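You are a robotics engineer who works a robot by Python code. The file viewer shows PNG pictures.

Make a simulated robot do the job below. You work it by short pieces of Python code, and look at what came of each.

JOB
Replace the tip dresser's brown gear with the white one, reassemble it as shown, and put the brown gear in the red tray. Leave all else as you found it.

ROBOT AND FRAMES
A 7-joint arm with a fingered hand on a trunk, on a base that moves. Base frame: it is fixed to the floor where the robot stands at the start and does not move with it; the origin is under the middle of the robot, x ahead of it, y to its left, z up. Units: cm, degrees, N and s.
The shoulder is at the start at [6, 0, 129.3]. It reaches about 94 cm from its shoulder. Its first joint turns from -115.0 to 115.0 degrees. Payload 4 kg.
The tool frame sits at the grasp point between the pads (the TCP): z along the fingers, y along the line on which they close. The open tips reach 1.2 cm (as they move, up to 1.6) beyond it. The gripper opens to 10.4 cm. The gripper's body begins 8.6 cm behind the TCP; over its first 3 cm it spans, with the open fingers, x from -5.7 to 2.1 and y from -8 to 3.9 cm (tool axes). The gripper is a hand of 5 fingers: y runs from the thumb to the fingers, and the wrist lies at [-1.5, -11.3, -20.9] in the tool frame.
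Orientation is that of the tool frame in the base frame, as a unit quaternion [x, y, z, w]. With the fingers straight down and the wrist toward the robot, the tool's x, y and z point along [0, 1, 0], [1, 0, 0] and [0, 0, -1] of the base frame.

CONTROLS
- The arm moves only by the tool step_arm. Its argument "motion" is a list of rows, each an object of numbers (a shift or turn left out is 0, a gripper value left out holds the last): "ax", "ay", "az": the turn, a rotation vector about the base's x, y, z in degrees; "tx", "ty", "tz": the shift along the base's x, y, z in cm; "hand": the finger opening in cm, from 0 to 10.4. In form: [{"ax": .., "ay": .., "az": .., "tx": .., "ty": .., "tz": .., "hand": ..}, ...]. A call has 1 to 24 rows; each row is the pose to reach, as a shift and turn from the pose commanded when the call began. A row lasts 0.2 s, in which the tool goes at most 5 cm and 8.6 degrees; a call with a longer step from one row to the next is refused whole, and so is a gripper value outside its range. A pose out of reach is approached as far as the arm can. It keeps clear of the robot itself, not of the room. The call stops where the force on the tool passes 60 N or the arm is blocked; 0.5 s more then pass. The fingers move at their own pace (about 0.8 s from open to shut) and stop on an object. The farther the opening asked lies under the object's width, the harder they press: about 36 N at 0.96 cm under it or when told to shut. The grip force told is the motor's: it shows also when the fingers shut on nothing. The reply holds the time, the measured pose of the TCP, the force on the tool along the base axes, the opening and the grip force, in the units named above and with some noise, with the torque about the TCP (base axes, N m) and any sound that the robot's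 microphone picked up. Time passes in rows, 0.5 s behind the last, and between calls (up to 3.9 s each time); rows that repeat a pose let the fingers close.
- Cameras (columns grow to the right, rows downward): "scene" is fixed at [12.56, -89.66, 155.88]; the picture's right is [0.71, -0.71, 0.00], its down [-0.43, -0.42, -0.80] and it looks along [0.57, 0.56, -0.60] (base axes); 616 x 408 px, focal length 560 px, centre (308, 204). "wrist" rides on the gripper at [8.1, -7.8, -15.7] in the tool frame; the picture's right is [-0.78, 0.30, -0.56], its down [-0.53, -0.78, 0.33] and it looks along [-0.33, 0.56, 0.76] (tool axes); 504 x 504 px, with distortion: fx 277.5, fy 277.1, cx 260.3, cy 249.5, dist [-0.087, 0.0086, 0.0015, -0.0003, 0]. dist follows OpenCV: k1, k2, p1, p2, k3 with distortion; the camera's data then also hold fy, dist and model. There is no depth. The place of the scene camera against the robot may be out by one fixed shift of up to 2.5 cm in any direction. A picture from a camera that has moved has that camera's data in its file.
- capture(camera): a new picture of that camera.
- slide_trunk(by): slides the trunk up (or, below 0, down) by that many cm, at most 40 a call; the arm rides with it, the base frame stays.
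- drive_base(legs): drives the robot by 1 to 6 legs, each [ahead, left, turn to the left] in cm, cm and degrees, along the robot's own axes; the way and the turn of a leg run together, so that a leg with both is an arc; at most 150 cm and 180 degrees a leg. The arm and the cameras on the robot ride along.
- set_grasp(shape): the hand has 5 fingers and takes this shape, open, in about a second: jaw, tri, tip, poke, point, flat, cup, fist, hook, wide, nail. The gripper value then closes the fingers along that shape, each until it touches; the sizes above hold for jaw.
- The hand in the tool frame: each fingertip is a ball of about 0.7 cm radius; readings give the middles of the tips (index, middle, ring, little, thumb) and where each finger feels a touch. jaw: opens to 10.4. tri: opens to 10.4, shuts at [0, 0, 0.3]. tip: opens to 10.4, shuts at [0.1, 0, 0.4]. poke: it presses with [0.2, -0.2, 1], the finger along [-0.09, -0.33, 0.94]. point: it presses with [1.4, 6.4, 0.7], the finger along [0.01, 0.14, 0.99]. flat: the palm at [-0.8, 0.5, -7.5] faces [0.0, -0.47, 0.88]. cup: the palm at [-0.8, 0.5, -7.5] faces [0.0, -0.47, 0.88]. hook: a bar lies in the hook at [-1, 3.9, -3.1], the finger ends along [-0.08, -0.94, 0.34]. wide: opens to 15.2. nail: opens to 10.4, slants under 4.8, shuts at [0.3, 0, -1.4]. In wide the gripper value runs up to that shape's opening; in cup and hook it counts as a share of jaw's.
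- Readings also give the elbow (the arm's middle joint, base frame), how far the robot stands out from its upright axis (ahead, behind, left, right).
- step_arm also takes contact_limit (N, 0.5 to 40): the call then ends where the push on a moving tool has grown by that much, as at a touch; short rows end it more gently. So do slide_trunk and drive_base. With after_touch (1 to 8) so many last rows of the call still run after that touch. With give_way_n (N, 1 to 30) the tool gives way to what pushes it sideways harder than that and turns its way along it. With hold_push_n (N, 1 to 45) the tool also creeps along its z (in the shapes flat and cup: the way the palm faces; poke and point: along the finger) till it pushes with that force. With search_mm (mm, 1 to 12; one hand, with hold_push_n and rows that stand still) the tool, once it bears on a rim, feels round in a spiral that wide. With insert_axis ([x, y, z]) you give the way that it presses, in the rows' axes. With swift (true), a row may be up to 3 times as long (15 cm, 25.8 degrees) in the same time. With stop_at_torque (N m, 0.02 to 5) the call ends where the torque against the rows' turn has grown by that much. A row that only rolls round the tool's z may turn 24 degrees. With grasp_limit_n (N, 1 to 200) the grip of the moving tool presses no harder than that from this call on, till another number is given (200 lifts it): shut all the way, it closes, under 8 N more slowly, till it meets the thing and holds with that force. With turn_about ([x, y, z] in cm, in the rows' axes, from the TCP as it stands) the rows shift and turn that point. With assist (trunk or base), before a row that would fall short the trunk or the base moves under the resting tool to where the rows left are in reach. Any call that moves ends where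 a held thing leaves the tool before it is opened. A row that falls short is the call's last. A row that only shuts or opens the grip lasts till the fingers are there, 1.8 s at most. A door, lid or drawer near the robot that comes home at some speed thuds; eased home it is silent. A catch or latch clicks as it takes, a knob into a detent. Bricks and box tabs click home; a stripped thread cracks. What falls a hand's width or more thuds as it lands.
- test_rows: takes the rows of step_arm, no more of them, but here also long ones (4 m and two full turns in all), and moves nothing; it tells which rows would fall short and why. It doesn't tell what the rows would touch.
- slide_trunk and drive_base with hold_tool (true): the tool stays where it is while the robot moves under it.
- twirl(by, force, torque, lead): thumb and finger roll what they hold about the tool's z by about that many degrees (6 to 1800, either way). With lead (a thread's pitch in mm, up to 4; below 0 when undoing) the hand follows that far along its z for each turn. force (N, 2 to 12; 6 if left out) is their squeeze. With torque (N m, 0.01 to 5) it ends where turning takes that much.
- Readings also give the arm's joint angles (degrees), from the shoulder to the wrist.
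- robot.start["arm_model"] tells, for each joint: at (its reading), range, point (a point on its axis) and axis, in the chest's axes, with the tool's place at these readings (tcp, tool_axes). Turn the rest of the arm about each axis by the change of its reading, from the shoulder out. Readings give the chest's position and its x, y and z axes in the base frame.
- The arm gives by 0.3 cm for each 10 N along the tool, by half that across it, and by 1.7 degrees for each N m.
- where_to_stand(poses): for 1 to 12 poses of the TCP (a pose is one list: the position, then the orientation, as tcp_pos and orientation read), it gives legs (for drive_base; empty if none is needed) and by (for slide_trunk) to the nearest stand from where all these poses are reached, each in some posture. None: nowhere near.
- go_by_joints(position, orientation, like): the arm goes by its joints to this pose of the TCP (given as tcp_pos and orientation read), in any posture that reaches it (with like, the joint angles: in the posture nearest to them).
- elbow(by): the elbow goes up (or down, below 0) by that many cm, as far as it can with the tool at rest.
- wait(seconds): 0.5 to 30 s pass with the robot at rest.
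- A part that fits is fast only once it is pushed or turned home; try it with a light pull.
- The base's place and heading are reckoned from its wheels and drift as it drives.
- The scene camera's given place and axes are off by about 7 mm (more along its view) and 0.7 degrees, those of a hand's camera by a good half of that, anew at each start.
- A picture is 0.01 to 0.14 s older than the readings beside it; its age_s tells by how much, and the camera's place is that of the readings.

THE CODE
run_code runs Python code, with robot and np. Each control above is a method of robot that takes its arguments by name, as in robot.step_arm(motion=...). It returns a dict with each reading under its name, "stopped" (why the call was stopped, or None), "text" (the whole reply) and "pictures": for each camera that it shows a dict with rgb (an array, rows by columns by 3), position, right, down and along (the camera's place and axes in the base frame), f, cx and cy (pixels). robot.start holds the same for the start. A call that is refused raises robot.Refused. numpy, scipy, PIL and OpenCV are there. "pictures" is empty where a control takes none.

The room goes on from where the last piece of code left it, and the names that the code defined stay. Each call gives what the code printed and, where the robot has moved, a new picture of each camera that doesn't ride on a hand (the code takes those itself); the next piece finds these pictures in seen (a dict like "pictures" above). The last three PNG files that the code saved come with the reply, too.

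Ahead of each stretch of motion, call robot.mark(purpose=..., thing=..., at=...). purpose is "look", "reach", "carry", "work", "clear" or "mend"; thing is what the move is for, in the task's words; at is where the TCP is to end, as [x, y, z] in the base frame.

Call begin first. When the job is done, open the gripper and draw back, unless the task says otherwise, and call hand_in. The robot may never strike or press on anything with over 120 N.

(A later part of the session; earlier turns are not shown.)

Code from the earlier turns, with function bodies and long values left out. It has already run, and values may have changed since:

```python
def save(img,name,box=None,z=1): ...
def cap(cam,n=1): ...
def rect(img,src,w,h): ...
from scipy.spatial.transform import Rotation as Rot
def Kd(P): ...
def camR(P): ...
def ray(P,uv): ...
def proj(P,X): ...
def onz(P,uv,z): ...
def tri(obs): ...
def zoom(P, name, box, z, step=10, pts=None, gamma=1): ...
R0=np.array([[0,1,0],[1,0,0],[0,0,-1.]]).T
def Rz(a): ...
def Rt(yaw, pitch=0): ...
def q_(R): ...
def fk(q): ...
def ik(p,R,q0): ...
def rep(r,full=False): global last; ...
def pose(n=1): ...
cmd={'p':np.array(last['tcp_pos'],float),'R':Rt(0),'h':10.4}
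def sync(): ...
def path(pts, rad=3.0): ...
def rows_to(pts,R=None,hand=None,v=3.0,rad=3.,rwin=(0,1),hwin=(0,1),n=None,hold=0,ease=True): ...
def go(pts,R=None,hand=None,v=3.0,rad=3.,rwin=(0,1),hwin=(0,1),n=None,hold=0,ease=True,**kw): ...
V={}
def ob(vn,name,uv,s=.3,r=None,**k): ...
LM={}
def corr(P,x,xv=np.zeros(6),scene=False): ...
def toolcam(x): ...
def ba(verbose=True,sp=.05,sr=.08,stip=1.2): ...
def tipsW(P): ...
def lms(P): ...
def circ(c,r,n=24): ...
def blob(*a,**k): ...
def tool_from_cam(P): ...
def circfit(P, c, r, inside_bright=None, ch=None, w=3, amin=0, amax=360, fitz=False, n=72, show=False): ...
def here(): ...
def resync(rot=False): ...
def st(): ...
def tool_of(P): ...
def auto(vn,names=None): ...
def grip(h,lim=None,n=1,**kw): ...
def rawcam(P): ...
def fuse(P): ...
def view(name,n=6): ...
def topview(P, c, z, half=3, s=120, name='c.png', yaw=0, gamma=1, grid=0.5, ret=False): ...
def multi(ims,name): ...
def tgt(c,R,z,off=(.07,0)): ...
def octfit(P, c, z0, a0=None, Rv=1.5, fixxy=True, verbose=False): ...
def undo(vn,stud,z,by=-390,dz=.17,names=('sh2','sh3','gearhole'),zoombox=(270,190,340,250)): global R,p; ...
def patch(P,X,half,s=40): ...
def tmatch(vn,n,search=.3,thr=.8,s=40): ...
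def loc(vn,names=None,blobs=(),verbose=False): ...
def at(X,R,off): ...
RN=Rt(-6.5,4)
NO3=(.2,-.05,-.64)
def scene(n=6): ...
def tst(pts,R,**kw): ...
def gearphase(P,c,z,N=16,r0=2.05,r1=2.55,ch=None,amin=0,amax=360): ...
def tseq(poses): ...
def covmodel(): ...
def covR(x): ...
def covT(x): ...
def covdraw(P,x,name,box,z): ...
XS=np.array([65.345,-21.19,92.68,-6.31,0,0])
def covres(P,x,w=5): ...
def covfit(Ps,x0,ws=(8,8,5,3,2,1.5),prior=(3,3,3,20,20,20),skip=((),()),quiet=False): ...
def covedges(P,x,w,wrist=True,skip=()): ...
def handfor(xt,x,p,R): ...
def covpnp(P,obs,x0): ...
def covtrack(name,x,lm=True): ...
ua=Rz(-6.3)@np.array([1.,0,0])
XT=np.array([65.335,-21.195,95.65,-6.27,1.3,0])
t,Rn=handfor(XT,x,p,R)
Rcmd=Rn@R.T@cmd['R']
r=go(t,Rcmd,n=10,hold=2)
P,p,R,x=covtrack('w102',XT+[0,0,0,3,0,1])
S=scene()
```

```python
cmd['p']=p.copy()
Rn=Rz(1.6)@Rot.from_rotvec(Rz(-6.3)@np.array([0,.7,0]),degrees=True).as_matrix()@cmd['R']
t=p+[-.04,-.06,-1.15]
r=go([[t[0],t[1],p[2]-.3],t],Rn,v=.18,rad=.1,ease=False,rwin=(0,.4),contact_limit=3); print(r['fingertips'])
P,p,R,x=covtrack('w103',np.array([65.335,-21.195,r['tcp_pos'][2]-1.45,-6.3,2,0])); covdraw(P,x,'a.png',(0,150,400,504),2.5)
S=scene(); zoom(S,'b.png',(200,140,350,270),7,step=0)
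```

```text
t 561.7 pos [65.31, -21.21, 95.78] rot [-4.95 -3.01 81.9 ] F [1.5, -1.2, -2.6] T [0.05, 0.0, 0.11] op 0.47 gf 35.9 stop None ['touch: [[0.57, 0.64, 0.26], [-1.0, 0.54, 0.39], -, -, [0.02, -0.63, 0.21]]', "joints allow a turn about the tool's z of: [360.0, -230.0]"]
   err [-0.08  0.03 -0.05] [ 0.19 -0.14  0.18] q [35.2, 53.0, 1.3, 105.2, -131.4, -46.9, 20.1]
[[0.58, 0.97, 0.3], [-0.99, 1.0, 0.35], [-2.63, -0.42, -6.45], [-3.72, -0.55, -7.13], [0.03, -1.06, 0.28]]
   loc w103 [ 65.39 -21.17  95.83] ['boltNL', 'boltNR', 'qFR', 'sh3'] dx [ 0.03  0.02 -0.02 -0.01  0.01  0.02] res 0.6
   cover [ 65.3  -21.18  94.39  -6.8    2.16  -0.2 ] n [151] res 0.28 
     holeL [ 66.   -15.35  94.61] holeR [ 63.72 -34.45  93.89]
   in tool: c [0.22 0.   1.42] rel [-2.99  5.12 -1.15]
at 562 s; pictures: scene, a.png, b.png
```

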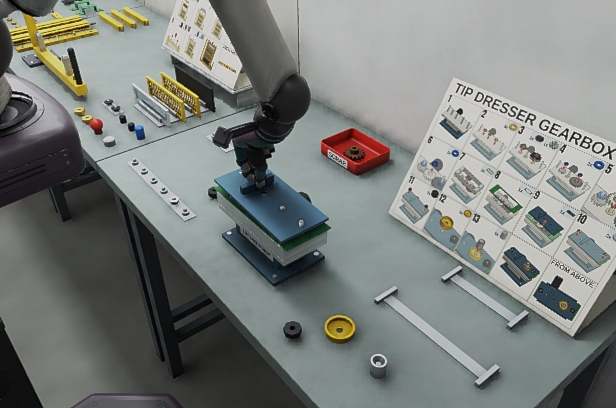

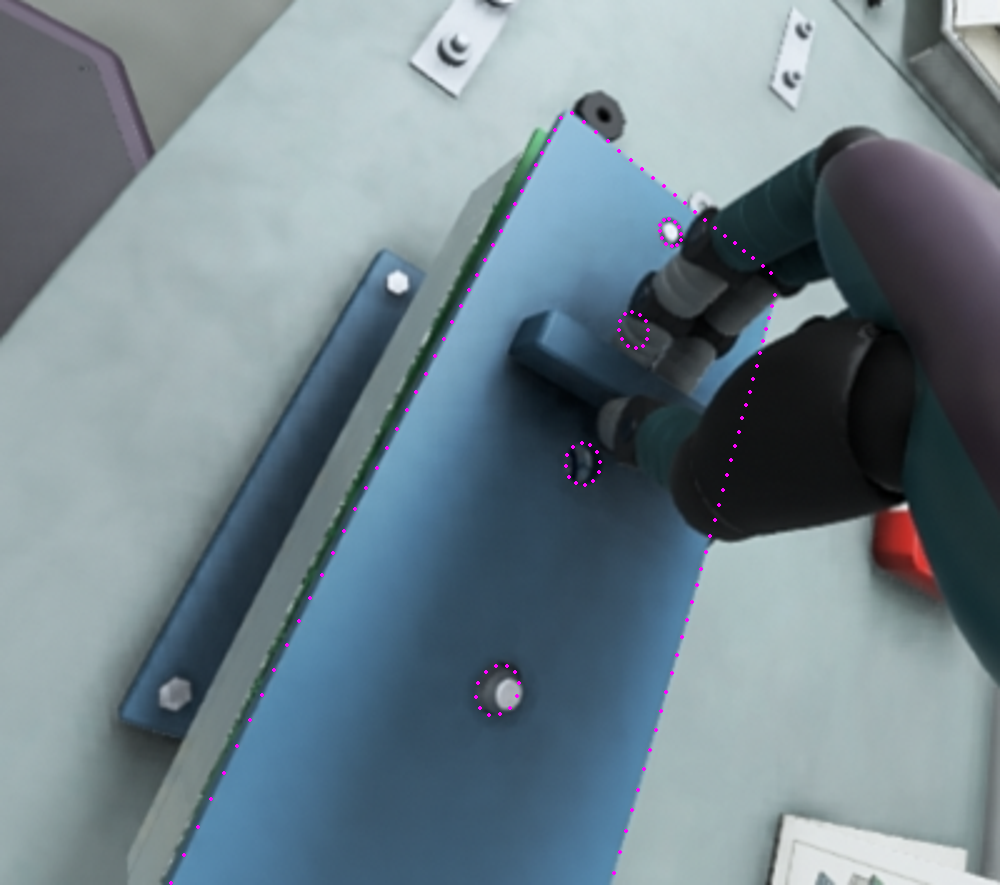

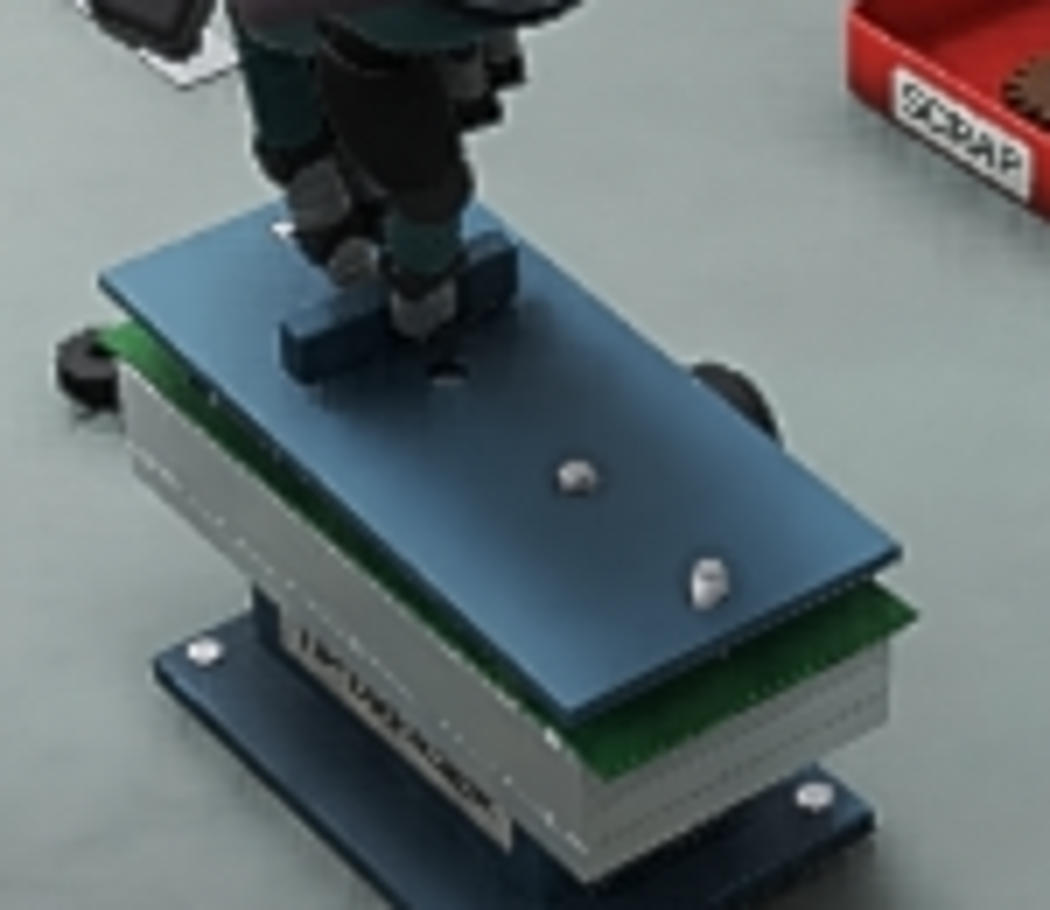

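```python
cmd['p']=p.copy()
Rn=Rz(1.0)@Rot.from_rotvec(Rz(-6.3)@np.array([-1.0,0,0]),degrees=True).as_matrix()@cmd['R']
t=p+[.03,-.03,0]; t[2]=93.85
r=go(t,Rn,v=.25,ease=False,rwin=(0,.5),contact_limit=7); print(r['fingertips'])
P,p,R,x=covtrack('w104',np.array([65.335,-21.195,r['tcp_pos'][2]-1.42,-6.3,0.3,0])); covdraw(P,x,'a.png',(0,150,400,504),2.5)
S=scene(); zoom(S,'b.png',(200,140,350,270),7,step=0)
```

```text
t 564.2 pos [65.3, -21.36, 94.26] rot [-5.93 -2.21 82.81] F [0.7, 1.1, -3.5] T [0.04, -0.01, 0.14] op 0.48 gf 36.0 stop stopped in row 8: the force on the tool changed by as much as was asked; the commanded pose now lies on the row's line, as far along as the tool got ['touch: [[0.54, 0.61, 0.27], [-1.01, 0.53, 0.45], -, -, [-0.04, -0.59, 0.38]]', "joints allow a turn about the tool's z of: [360.0, -230.0]", "stopped in row 8: the force on the tool changed by as much as was asked; the commanded pose now lies on the row's line, as far along as the tool got"]
   err [-0.12 -0.16  0.41] [ 0.   -0.26  0.06] q [35.2, 55.1, 2.1, 104.4, -132.0, -44.5, 19.5]
[[0.56, 0.98, 0.27], [-0.99, 1.0, 0.35], [-2.63, -0.42, -6.45], [-3.72, -0.55, -7.13], [0.03, -1.06, 0.28]]
   loc w104 [ 65.41 -21.25  94.27] ['boltNL', 'boltNR', 'qFR', 'sh3'] dx [ 0.02  0.1  -0.03 -0.01 -0.01  0.01] res 0.8
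   cover [ 65.24 -21.3   92.81  -6.61   0.01  -0.11] n [154] res 0.33 
     holeL [ 65.92 -15.46  92.82] holeR [ 63.7  -34.58  92.81]
   in tool: c [ 0.3  -0.01  1.43] rel [-2.13  5.29 -0.49]
at 564 s; pictures: scene, a.png, b.png
```

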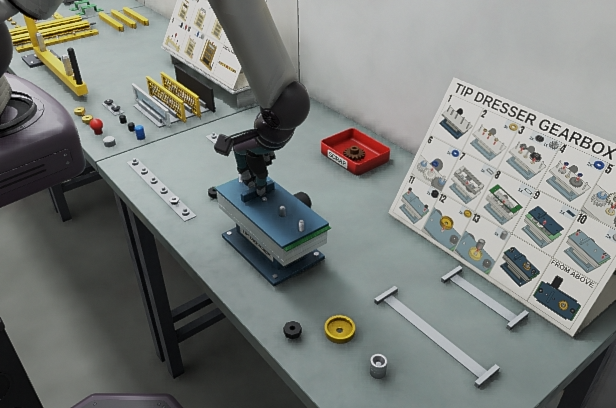

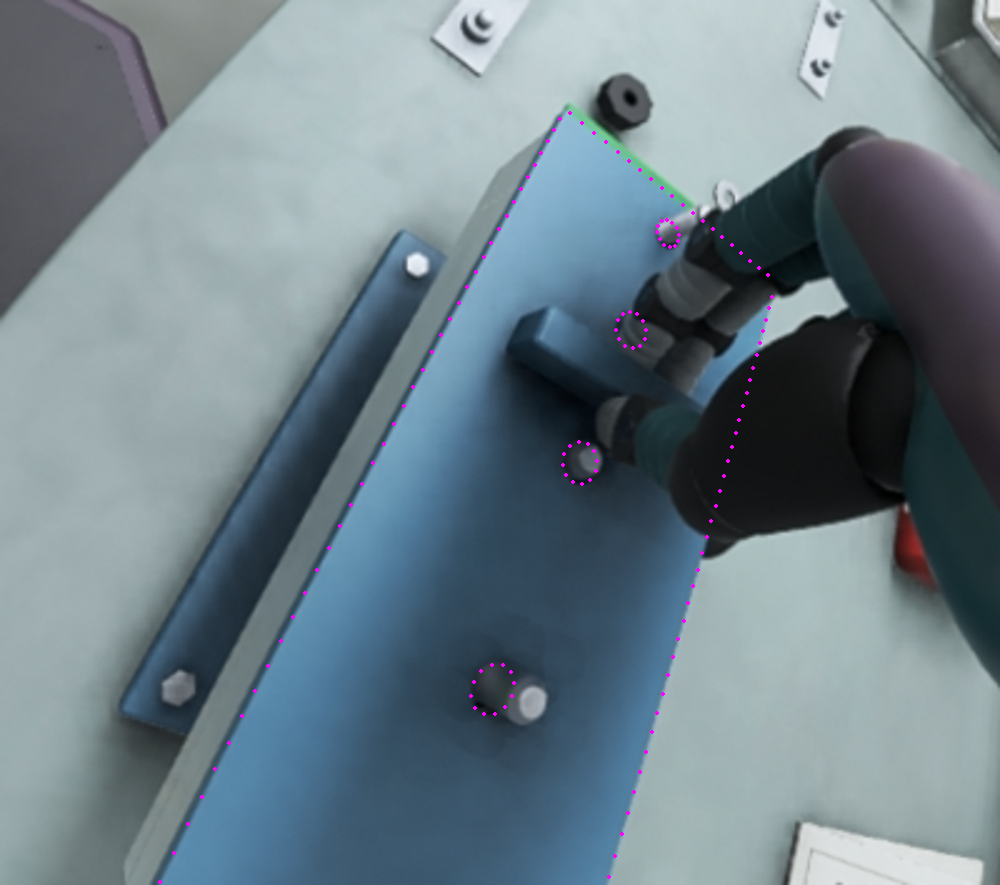

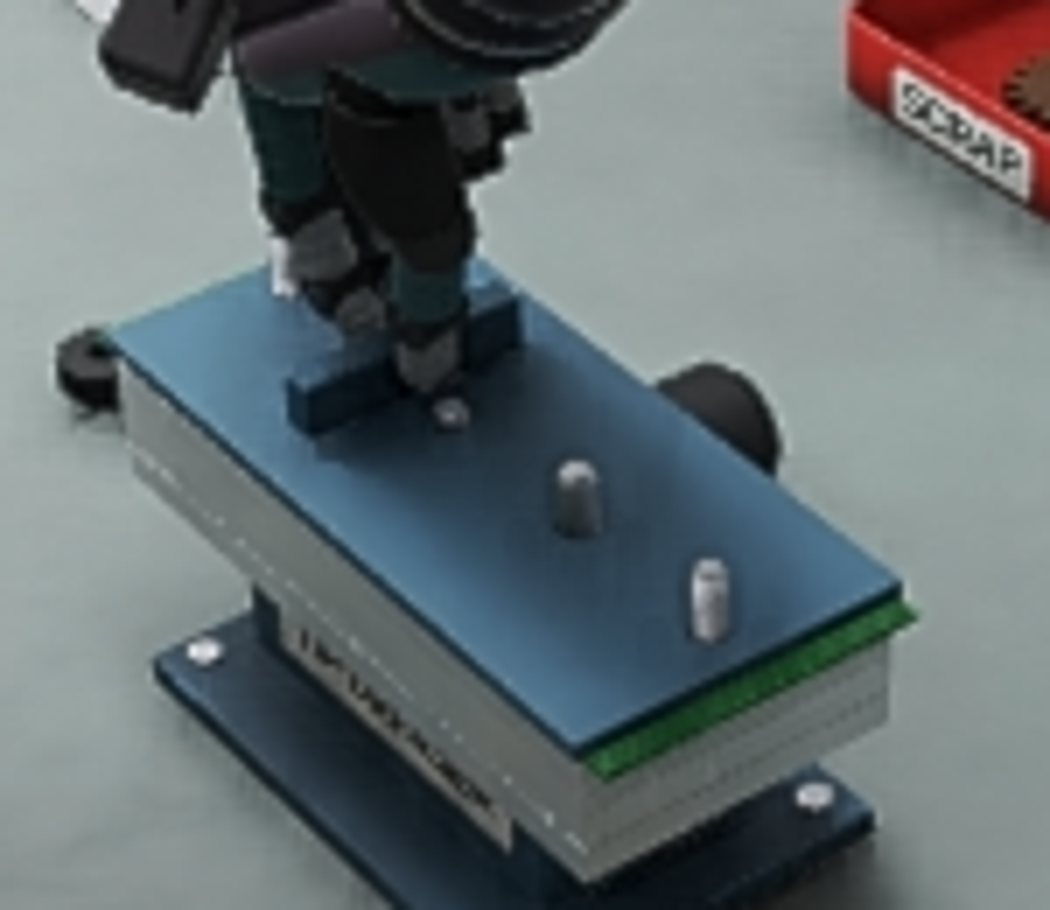

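```python
cmd['p']=p.copy(); cmd['R']=R.copy()
robot.mark(purpose='clear',thing='cover',at=[67,-18,99])
r=go(p+[-.03,0,-.05],n=1,hand=1.7,hold=3,ease=False)
P,p,R,x=covtrack('w105',XS); cmd['p']=p.copy()
r=go([p+[0,0,2.2],[67,-18,99.3]],Rt(70),v=2,rad=1.5,rwin=(.45,1))
P=view('w106'); p,R=loc('w106',blobs=('studL','sh1','sh2'))
x=covfit([P],XS); covdraw(P,x,'a.png',(0,150,400,504),2.5)
for v in ('w67','w71','w85','w106'):
    try: print(v,circfit(V[v],[76.5,-3.7,82.45],1.1,True,w=3),circfit(V[v],[76.5,-3.7,82.45],.5,False,w=2))
    except Exception as e: print(v,e)
print(NO3,RN)
```

```text
t 565.9 pos [65.39, -21.32, 94.17] rot [-5.93 -2.21 82.81] F [0.0, 2.0, 0.3] T [-0.03, -0.03, -0.02] op 1.72 gf 0.0 stop None ['mean force: [0.24, 1.4, 0.71]', 'touch: [-, -, -, -, [0.08, -1.65, 0.98]]', "joints allow a turn about the tool's z of: [360.0, -230.0]"]
   err [ 0.01 -0.07 -0.05] [ 0.01 -0.   -0.01] q [35.2, 55.4, 2.1, 104.4, -131.9, -44.4, 19.3]
   loc w105 [ 65.35 -21.19  94.08] ['boltNL', 'boltNR', 'qNR', 'qFR', 'sh3'] dx [-0.04  0.08 -0.06 -0.   -0.06  0.  ] res 0.6
   cover [ 65.28 -21.28  92.78  -6.74  -0.02  -0.08] n [144] res 0.3 
     holeL [ 65.97 -15.45  92.78] holeR [ 63.71 -34.57  92.78]
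   in tool: c [ 0.18 -0.05  1.29] rel [-2.07  5.26 -0.37]
t 567.4 pos [66.85, -18.23, 99.29] rot [ 0.    0.17 69.96] F [0.5, -0.3, 0.2] T [0.03, -0.01, 0.0] op 1.63 gf 0.1 stop None ["joints allow a turn about the tool's z of: [120.0, -260.0]"]
   err [-0.15 -0.23 -0.01] [-0.09  0.13 -0.04] q [30.4, 47.5, 0.6, 107.6, -126.6, -46.8, 34.9]
   loc w106 [ 66.99 -18.13  99.35] ['boltNL', 'stripNR', 'stripFR', 'qNR', 'qFR', 'sh3', 'studL', 'sh1', 'sh2'] dx [ 0.07  0.11 -0.06 -0.01  0.03 -0.04] res 1.5
   cover [ 65.32 -21.29  92.81  -6.74   0.6   -0.57] n [217] res 0.35 
     holeL [ 66.01 -15.45  92.87] holeR [ 63.76 -34.57  92.67]
w67 (array([76.1 , -3.45, 82.45]), 0.906, 0.024, 53) (array([76.28, -3.53, 82.45]), 0.427, 0.012, 72)
w71 (array([76.34, -3.75, 82.45]), 1.079, 0.01, 72) (array([76.33, -3.77, 82.45]), 0.466, 0.01, 72)
w85 (array([76.23, -3.5 , 82.45]), 1.034, 0.012, 37) (array([76.28, -3.52, 82.45]), 0.435, 0.013, 72)
w106 (array([76.37, -3.73, 82.45]), 1.036, 0.018, 72) (array([76.33, -3.76, 82.45]), 0.466, 0.02, 72)
(0.2, -0.05, -0.64) [[ 0.11  0.99  0.07]
 [ 0.99 -0.11 -0.01]
 [ 0.    0.07 -1.  ]]
at 567 s; pictures: scene, a.png
```

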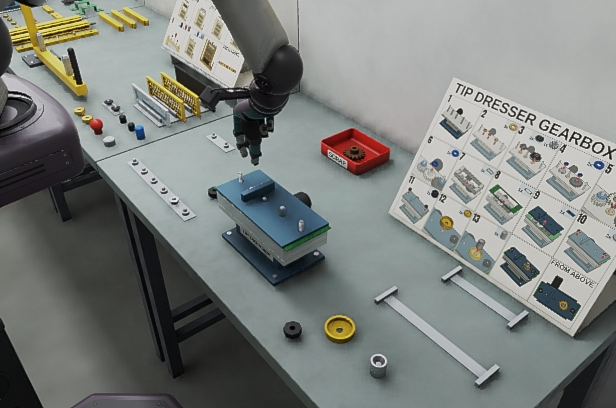

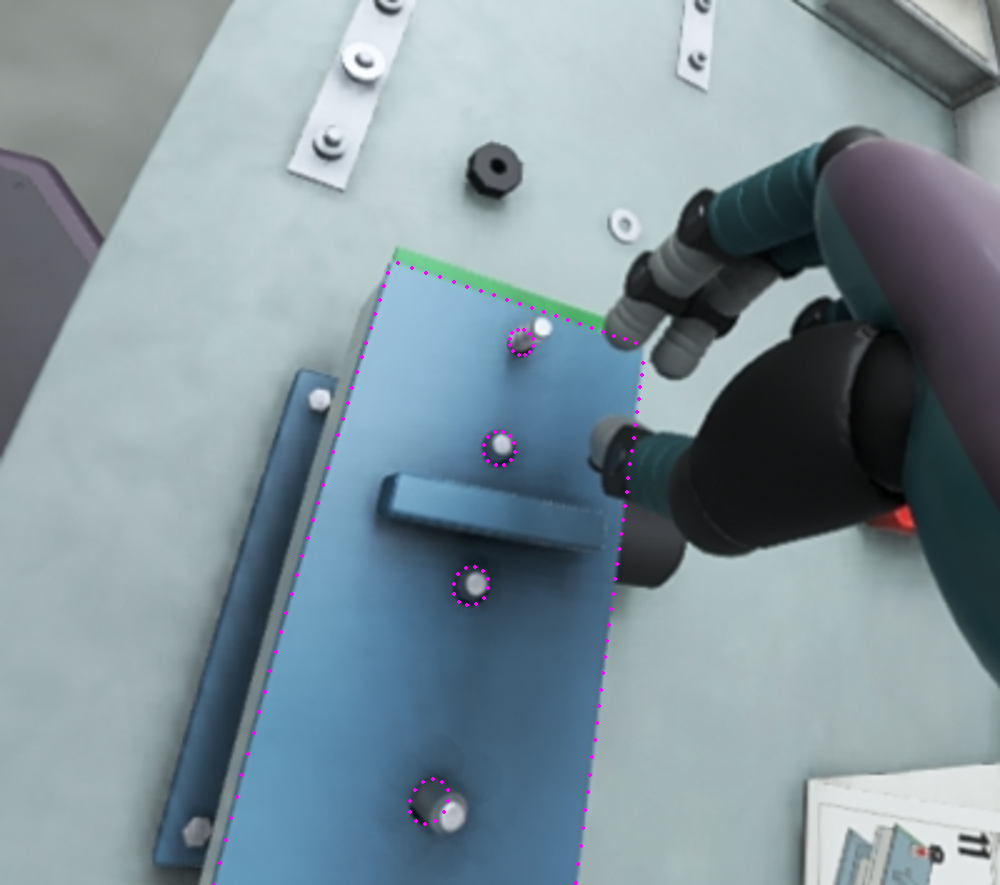

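```python
cmd['p']=p.copy()
t=at([76.33,-3.75,84.3],RN,NO3); print(t)
robot.mark(purpose='reach',thing='steel washer',at=[float(t[0]),float(t[1]),81.6])
rep(robot.set_grasp(shape='nail'))
pts=[[73,-6,98],[t[0],t[1],90],t]
rows,_,_=rows_to(pts,RN,v=3,rad=4,rwin=(0,.7)); tt=robot.test_rows(motion=rows)['text'].split('\n')[0]; print(len(rows),tt)
if tt.startswith('every'):
    r=go(pts,RN,v=3,rad=4,rwin=(0,.7),hand=2.5,hwin=(.1,1))
    print(r['fingertips'])
    P=view('w107'); p,R=loc('w107')
    o=circfit(P,[76.33,-3.75,82.45],1.1,True,w=4); o2=circfit(P,o[0],.5,False,w=2); print(o,o2)
    zoom(P,'a.png',(190,230,330,370),7,pts=np.r_[proj(P,circ(o[0],1.1,16)),proj(P,p+R@np.array(NO3))])
```

```text
[76.4  -3.96 83.67]
t 568.3 pos [66.86, -18.23, 99.3] rot [ 0.    0.17 69.96] F [-0.7, -0.1, 0.1] T [-0.01, 0.01, 0.04] op 9.57 gf 0.2 stop None []
20 every row is in reach
t 572.8 pos [76.45, -3.89, 83.75] rot [-0.32 -4.05 -6.57] F [0.0, -0.4, -0.3] T [0.01, -0.01, -0.03] op 2.56 gf 0.1 stop None ["joints allow a turn about the tool's z of: [320.0, -350.0]"]
   err [0.05 0.07 0.08] [-0.1  -0.05 -0.07] q [-10.4, 72.9, -2.0, 105.4, 14.6, -39.1, 2.1]
[[0.14, 1.97, -1.38], [-0.8, -0.37, -4.64], [-2.54, -0.72, -5.55], [-3.58, -0.8, -6.26], [0.22, -1.98, -1.54]]
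   loc w107 [76.45 -3.82 83.69] ['qNR', 'qFR'] dx [-0.    0.04  0.01 -0.02  0.   -0.02] res 0.5
(array([76.35, -3.54, 82.45]), 1.075, 0.013, 55) (array([76.36, -3.5 , 82.45]), 0.455, 0.009, 72)
at 573 s; pictures: scene, a.png
```

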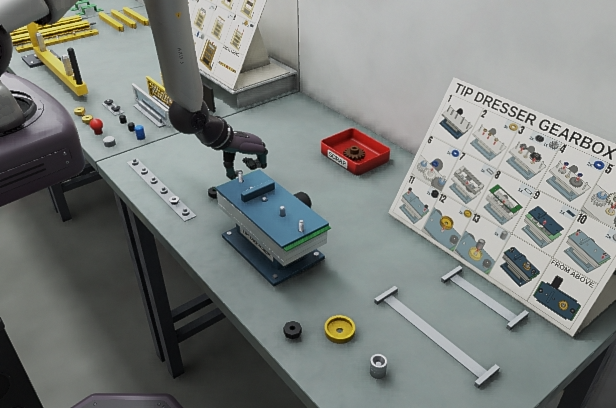

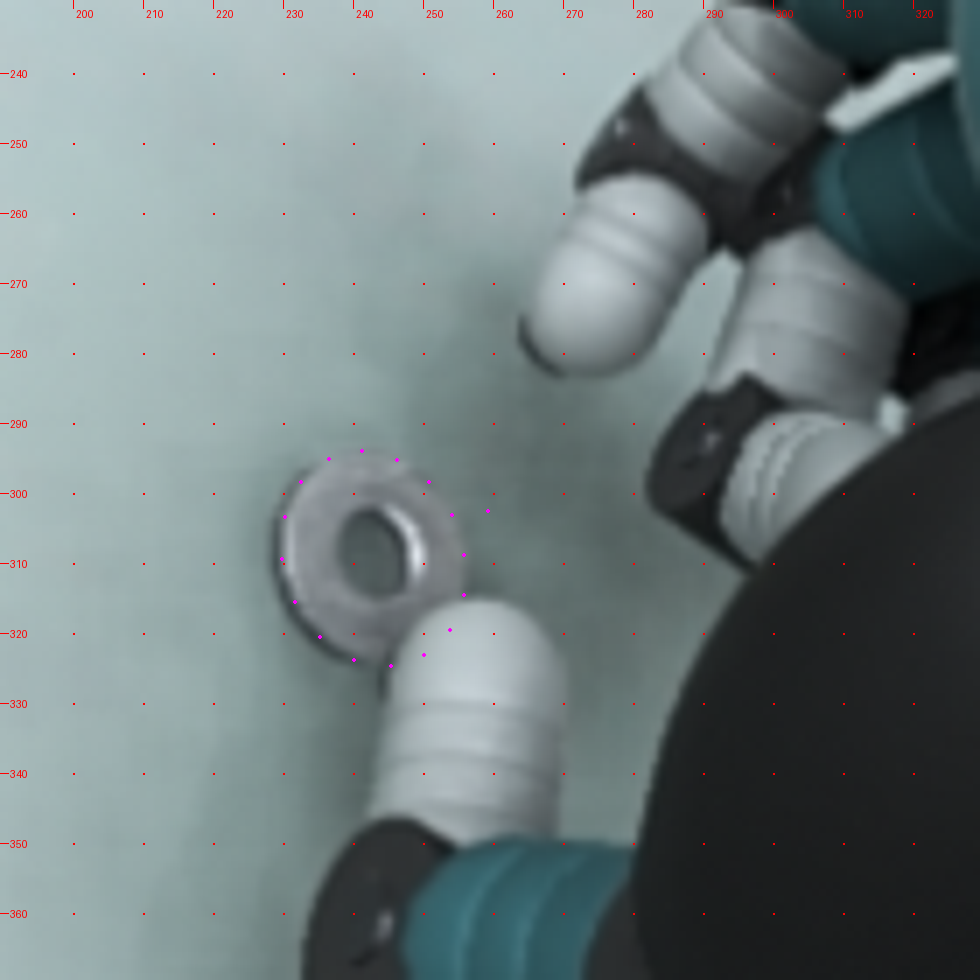

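```python
def wfit(P,c,r=1.1):
    o=circfit(P,c,r,None,w=2.5,amin=-60,amax=150); o2=circfit(P,o[0],.48,None,w=1.5); print('   washer',o,o2); return o[0],o2[0]
a,b=wfit(P,[76.36,-3.56,82.45])
cmd['p']=p.copy()
c=(a+b)/2
t=at([c[0],c[1],82.5],RN,NO3); print(t)
r=go([[t[0],t[1],82.9],t],v=.7,rad=.4,contact_limit=3)
P=view('w108'); p,R=loc('w108'); a,b=wfit(P,c); print(p+R@np.array(NO3))
zoom(P,'a.png',(200,240,320,360),8,pts=np.r_[proj(P,circ(a,1.1,16)),proj(P,p+R@np.array(NO3))])
```

```text
washer (array([76.33, -3.56, 82.45]), 1.09, 0.008, 66) (array([76.36, -3.5 , 82.45]), 0.456, 0.009, 72)
[76.41 -3.74 81.87]
t 574.8 pos [76.29, -3.84, 81.89] rot [-0.41 -4.14 -6.24] F [0.0, -1.9, 0.6] T [0.0, 0.02, 0.02] op 2.56 gf 0.0 stop None ["joints allow a turn about the tool's z of: [320.0, -350.0]"]
   err [-0.12 -0.1   0.02] [-0.19 -0.13  0.25] q [-10.3, 76.0, -1.8, 103.3, 14.5, -40.1, 2.3]
   loc w108 [76.38 -3.81 81.9 ] ['qNR', 'qFR'] dx [-0.    0.03  0.01 -0.02  0.01 -0.01] res 0.3
   washer (array([76.39, -3.6 , 82.45]), 1.116, 0.008, 58) (array([76.4 , -3.55, 82.45]), 0.455, 0.009, 72)
[76.3  -3.6  82.53]
at 575 s; pictures: scene, a.png
```

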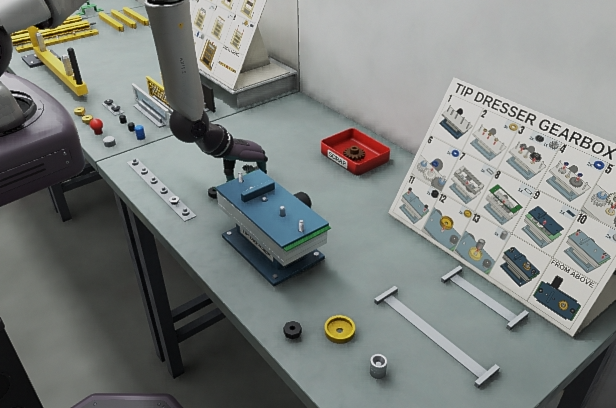

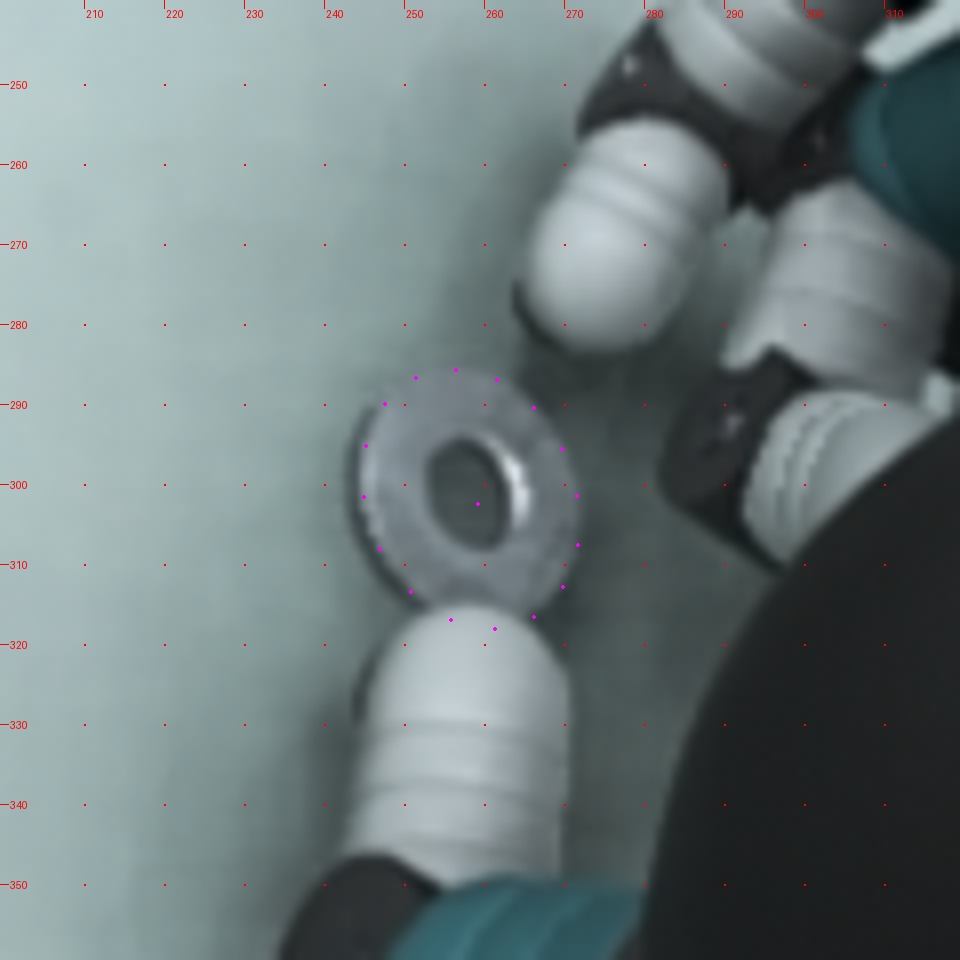

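```python
r=rep(robot.step_arm(motion=[{'tx':.06}]*5,hold_push_n=4)); print(r['fingertips'][0],r['fingertips'][4])
r=rep(robot.step_arm(motion=[{'hand':0}],grasp_limit_n=5,hold_push_n=4)); print(r['fingertips'][0],r['fingertips'][4])
P=view('w109'); p,R=loc('w109'); a,b=wfit(P,[76.39,-3.6,82.45]); print(R.T@(a-p))
zoom(P,'a.png',(200,240,320,360),8,pts=np.r_[proj(P,circ(a,1.1,16))])
```

```text
t 576.0 pos [76.39, -3.98, 81.49] rot [-0.41 -4.14 -6.24] F [-0.7, -0.4, 3.2] T [0.0, 0.06, 0.0] op 2.57 gf 0.1 stop None ['mean force: [-0.41, -0.06, 0.43]', 'touch: [-, -, -, -, [-0.12, -2.19, -0.79]]', "joints allow a turn about the tool's z of: [320.0, -350.0]"]
[0.14, 1.97, -1.38] [0.22, -1.98, -1.54]
t 577.3 pos [76.41, -4.0, 81.46] rot [-0.32 -4.05 -6.41] F [-0.7, -0.1, 3.4] T [0.03, 0.0, -0.03] op 1.62 gf 5.0 stop None ['touch: [[0.24, 0.97, -0.8], -, -, -, [0.0, -1.05, -0.78]]', "joints allow a turn about the tool's z of: [320.0, -350.0]"]
[0.31, 1.51, -1.37] [0.21, -1.57, -1.6]
   loc w109 [76.46 -3.89 81.36] ['qNR', 'qFR'] dx [-0.03  0.08 -0.01 -0.03 -0.02 -0.03] res 0.3
   washer (array([76.34, -3.55, 82.45]), 1.116, 0.012, 57) (array([76.35, -3.49, 82.45]), 0.451, 0.012, 61)
[ 0.32 -0.08 -1.1 ]
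at 577 s; pictures: scene, a.png
```

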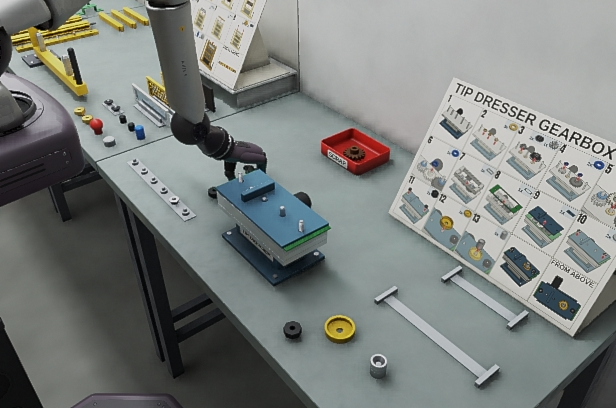

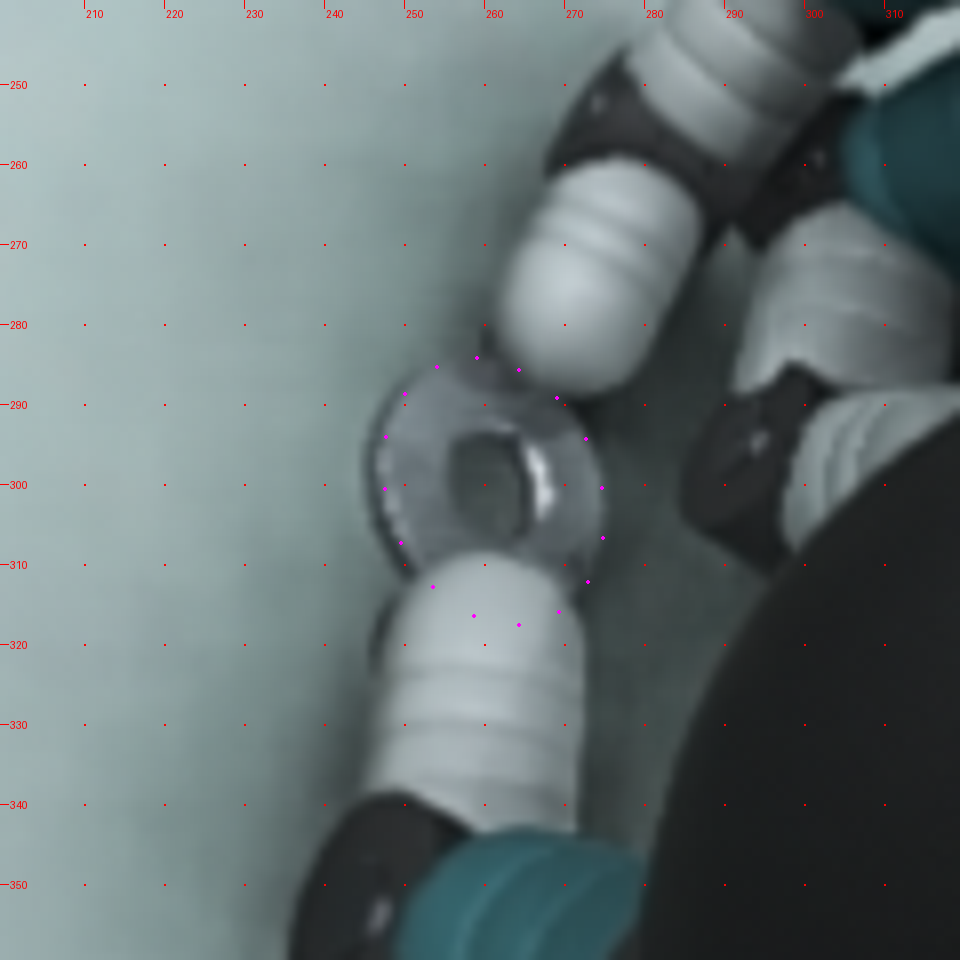

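```python
robot.mark(purpose='carry',thing='steel washer',at=[66.05,-15.6,92.3])
r=rep(robot.step_arm(motion=[{'tz':z} for z in (.3,.8,1.5,2.3)])); print(r['fingertips'][0],r['fingertips'][4])
P=view('w110'); p,R=loc('w110'); c0=p+R@np.array([.3,-.05,-1.1]); a,b=wfit(P,c0); print(R.T@(a-p))
zoom(P,'a.png',(200,240,320,360),8,pts=np.r_[proj(P,circ(a,1.1,16))])
```

```text
t 578.6 pos [76.54, -3.93, 83.62] rot [-0.32 -4.05 -6.41] F [-0.3, 0.2, 0.7] T [0.02, 0.0, 0.0] op 1.54 gf 5.6 stop None ['touch: [[0.18, 0.98, -0.7], -, -, -, [0.03, -0.98, -0.8]]', "joints allow a turn about the tool's z of: [320.0, -350.0]"]
[0.29, 1.52, -1.29] [0.32, -1.59, -1.51]
   loc w110 [76.48 -3.88 83.6 ] ['qNR', 'qFR'] dx [-0.02  0.04  0.   -0.02 -0.01 -0.02] res 0.6
   washer (array([76.44, -3.5 , 84.7 ]), 1.076, 0.02, 65) (array([76.4 , -3.48, 84.7 ]), 0.528, 0.012, 60)
[ 0.37 -0.   -1.1 ]
at 579 s; pictures: scene, a.png
```

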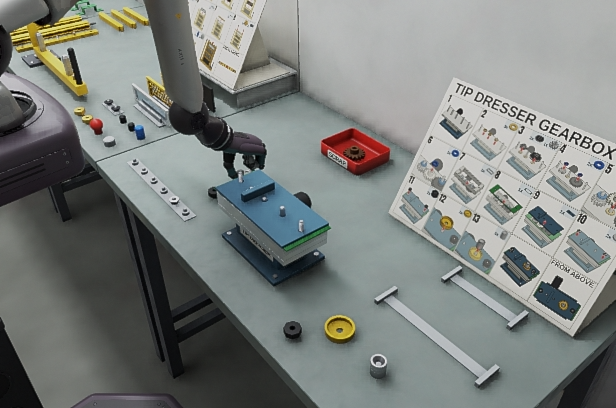

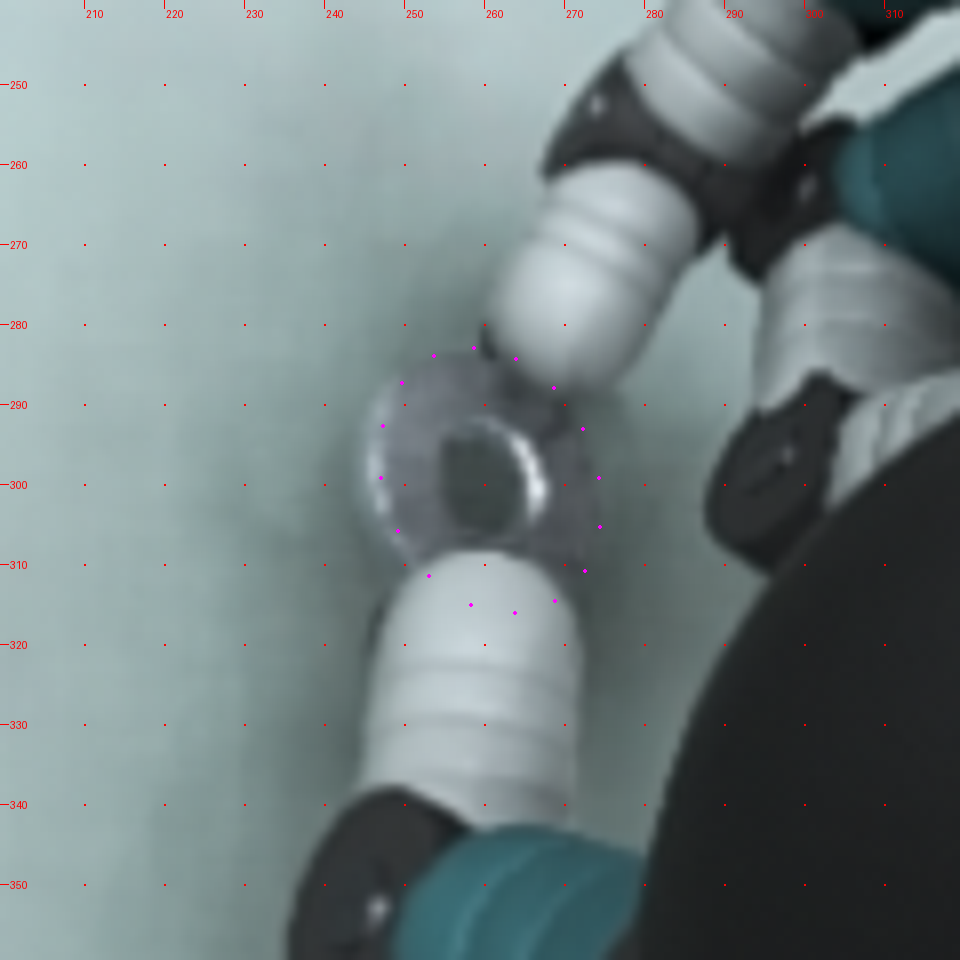

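```python
cmd['p']=p.copy(); WO=np.array([.35,-.02,-1.1])
t=at([65.99,-15.35,95.6],RN,WO); print(t)
pts=[[76.3,-4.2,95.5],[t[0]+1,t[1]+1,96.6],[t[0],t[1],95.8],t]
rows,_,_=rows_to(pts,RN,v=2.2,rad=4); tt=robot.test_rows(motion=rows)['text'].split('\n')[0]; print(len(rows),tt)
r=go(pts,RN,v=2.2,rad=4); print(r['fingertips'][0],r['fingertips'][4])
P=view('w111'); p,R=loc('w111',blobs=('sh1','sh2')); c0=p+R@WO; a,b=wfit(P,c0); print(R.T@(a-p))
zoom(P,'a.png',(200,240,320,360),8,pts=np.r_[proj(P,circ(a,1.1,16)),proj(P,circ(LM['studL'],.3,10))])
```

```text
[ 66.05 -15.71  94.5 ]
17 every row is in reach
t 582.4 pos [65.95, -15.81, 94.47] rot [-0.16 -4.05 -6.41] F [0.4, -0.2, 0.4] T [0.04, -0.01, 0.01] op 1.54 gf 5.0 stop None ['touch: [[0.24, 1.02, -0.73], -, -, -, [0.01, -0.97, -0.81]]', "joints allow a turn about the tool's z of: [340.0, -330.0]"]
   err [-0.1  -0.1  -0.03] [ 0.06 -0.06  0.09] q [11.1, 53.6, -4.6, 132.2, -10.6, -47.4, 4.0]
[0.29, 1.52, -1.29] [0.32, -1.59, -1.51]
   loc w111 [ 66.09 -15.8   94.44] ['boltNL', 'boltNR', 'stripNR', 'stripFR', 'qFR', 'sh1'] dx [ 0.04  0.01 -0.1  -0.01  0.05 -0.06] res 1.1
   washer (array([ 65.98, -15.42,  95.53]), 1.121, 0.02, 53) (array([ 65.93, -15.4 ,  95.53]), 0.491, 0.018, 57)
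[ 0.37 -0.08 -1.1 ]
at 582 s; pictures: scene, a.png
```

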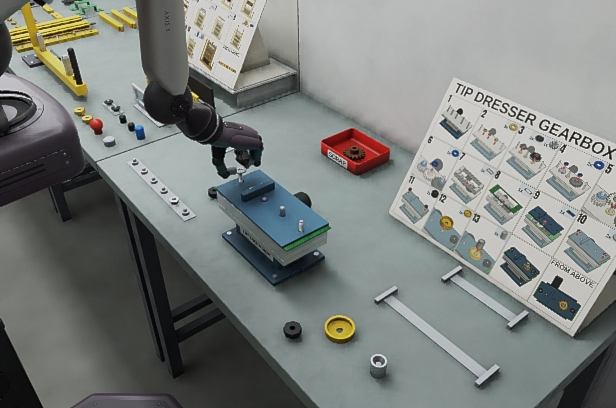

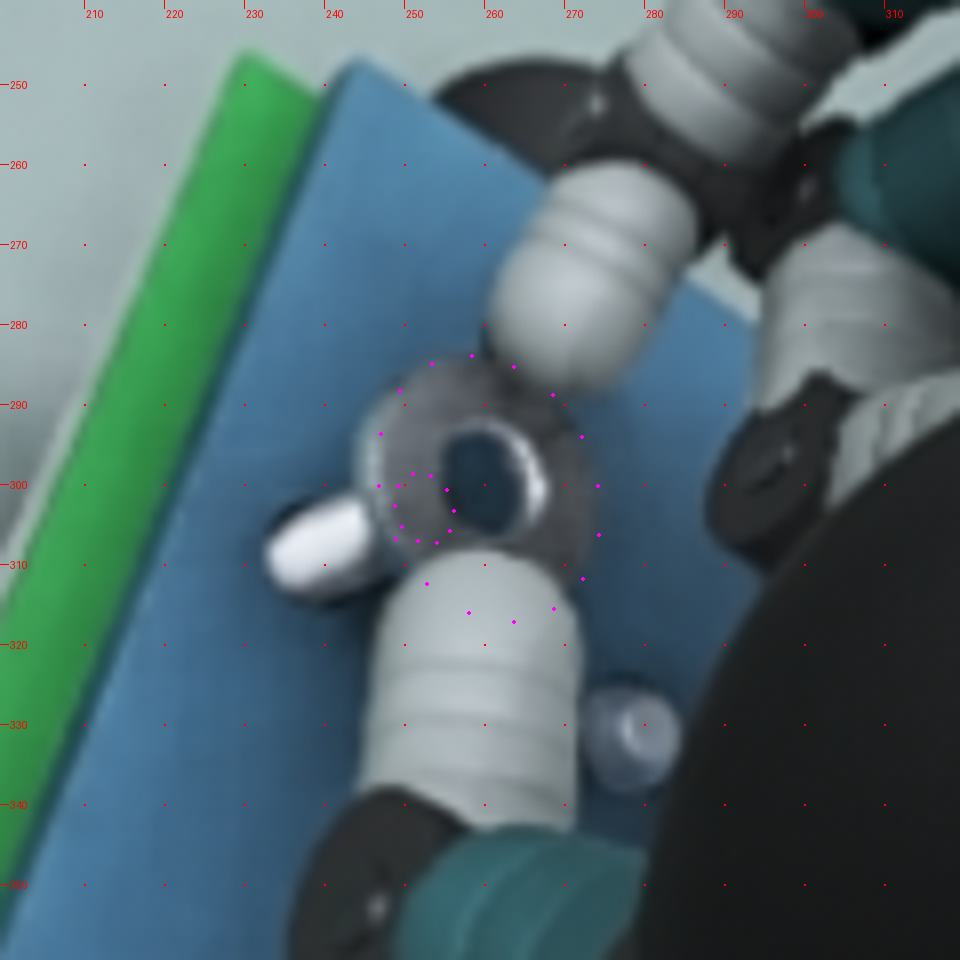

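```python
cmd['p']=p.copy()
t=p+[0,.09,-1.15]
r=go([[t[0],t[1],p[2]-.3],t],v=.2,rad=.1,ease=False,contact_limit=1.8); print(r['fingertips'][0],r['fingertips'][4])
P=view('w112'); p,R=loc('w112',blobs=('sh1','sh2')); c0=p+R@WO; a,b=wfit(P,c0); print(R.T@(a-p))
zoom(P,'a.png',(200,240,320,360),8,pts=np.r_[proj(P,circ(LM['studL'],.3,10))])
```

```text
t 583.9 pos [65.99, -15.7, 93.93] rot [-0.24 -4.14 -6.24] F [0.4, 0.3, 0.5] T [-0.03, 0.0, -0.02] op 1.51 gf 5.3 stop stopped in row 5: the force on the tool changed by as much as was asked; the commanded pose now lies on the row's line, as far along as the tool got ['touch: [[0.21, 1.07, -0.73], -, -, -, [0.01, -1.07, -0.78]]', "joints allow a turn about the tool's z of: [340.0, -330.0]", "stopped in row 5: the force on the tool changed by as much as was asked; the commanded pose now lies on the row's line, as far along as the tool got"]
   err [-0.1   0.01  0.64] [-0.03 -0.14  0.25] q [10.9, 54.7, -4.5, 131.7, -10.1, -48.0, 3.8]
[0.29, 1.52, -1.29] [0.32, -1.59, -1.51]
   loc w112 [ 66.12 -15.67  93.94] ['boltNL', 'boltNR', 'stripNR', 'stripFR', 'qFR'] dx [ 0.07  0.03 -0.03 -0.04  0.04 -0.08] res 0.9
   washer (array([ 65.92, -15.24,  95.04]), 1.149, 0.019, 52) (array([ 65.99, -15.2 ,  95.04]), 0.441, 0.009, 61)
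[ 0.4  -0.16 -1.11]
at 584 s; pictures: scene, a.png
```

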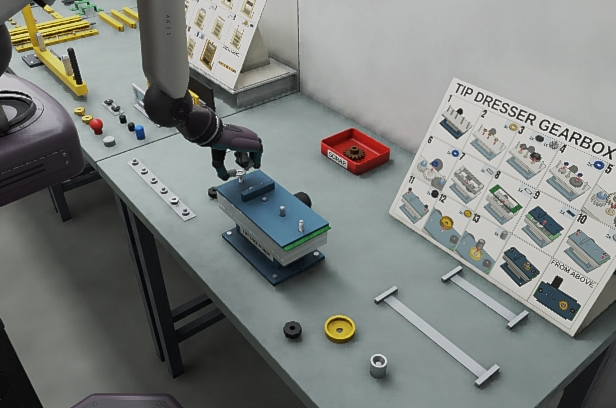

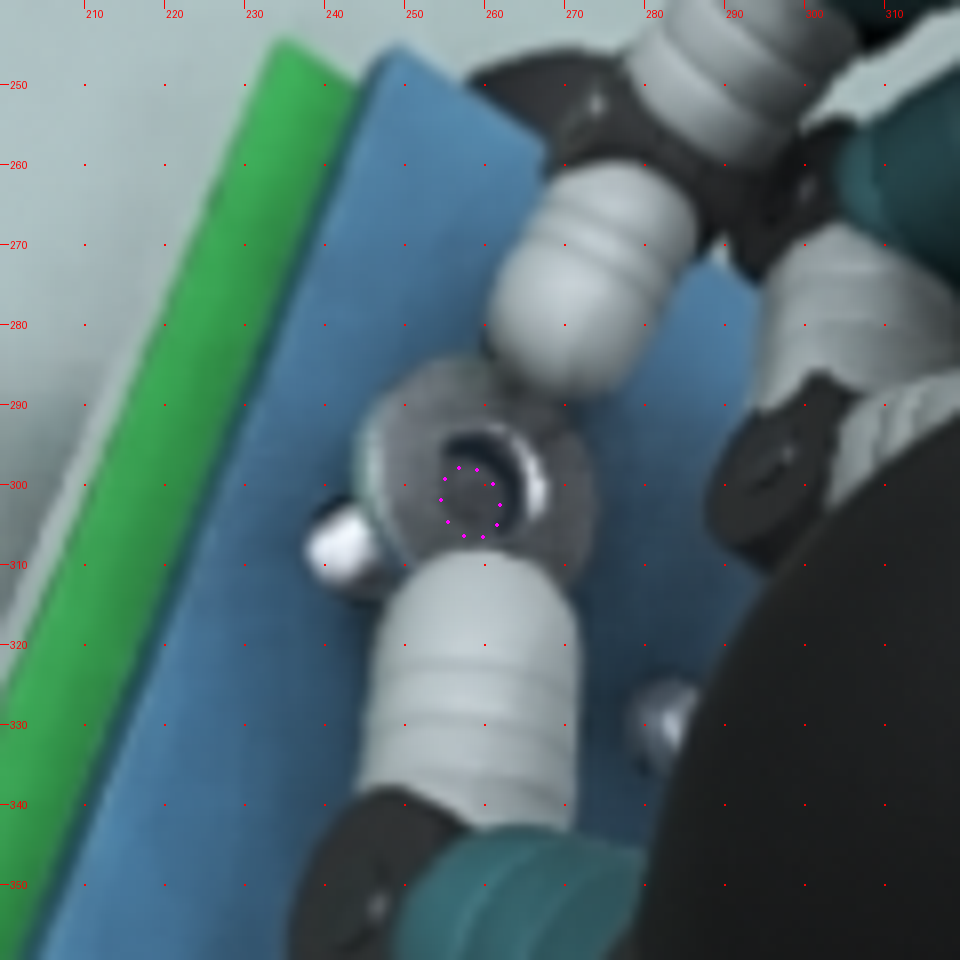

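```python
cmd['p']=p.copy()
t=p+[-.06,-.04,-.8]
r=go([[t[0],t[1],p[2]-.02],t],v=.13,rad=.05,ease=False,contact_limit=2.5); print(r['fingertips'][0],r['fingertips'][4])
P=view('w113'); p,R=loc('w113',blobs=('sh1','sh2'))
zoom(P,'a.png',(200,240,320,360),8,pts=np.r_[proj(P,circ(LM['studL'],.3,10))])
```

```text
t 586.2 pos [65.97, -15.69, 93.13] rot [-0.32 -4.05 -6.41] F [2.6, -1.0, 1.5] T [-0.03, 0.04, 0.0] op 1.59 gf 5.1 stop None ['touch: [[-0.06, 1.03, -0.82], -, -, -, [-0.16, -1.08, -0.69]]', "joints allow a turn about the tool's z of: [340.0, -330.0]"]
   err [-0.09  0.02 -0.01] [-0.1  -0.05  0.09] q [10.9, 56.5, -4.5, 131.2, -9.9, -49.3, 3.6]
[0.32, 1.54, -1.39] [0.14, -1.63, -1.53]
   loc w113 [ 66.03 -15.69  93.14] ['boltNL', 'boltNR', 'stripNR', 'stripFR', 'qFR'] dx [ 0.03 -0.01 -0.   -0.01  0.04 -0.06] res 0.5
at 586 s; pictures: scene, a.png
```

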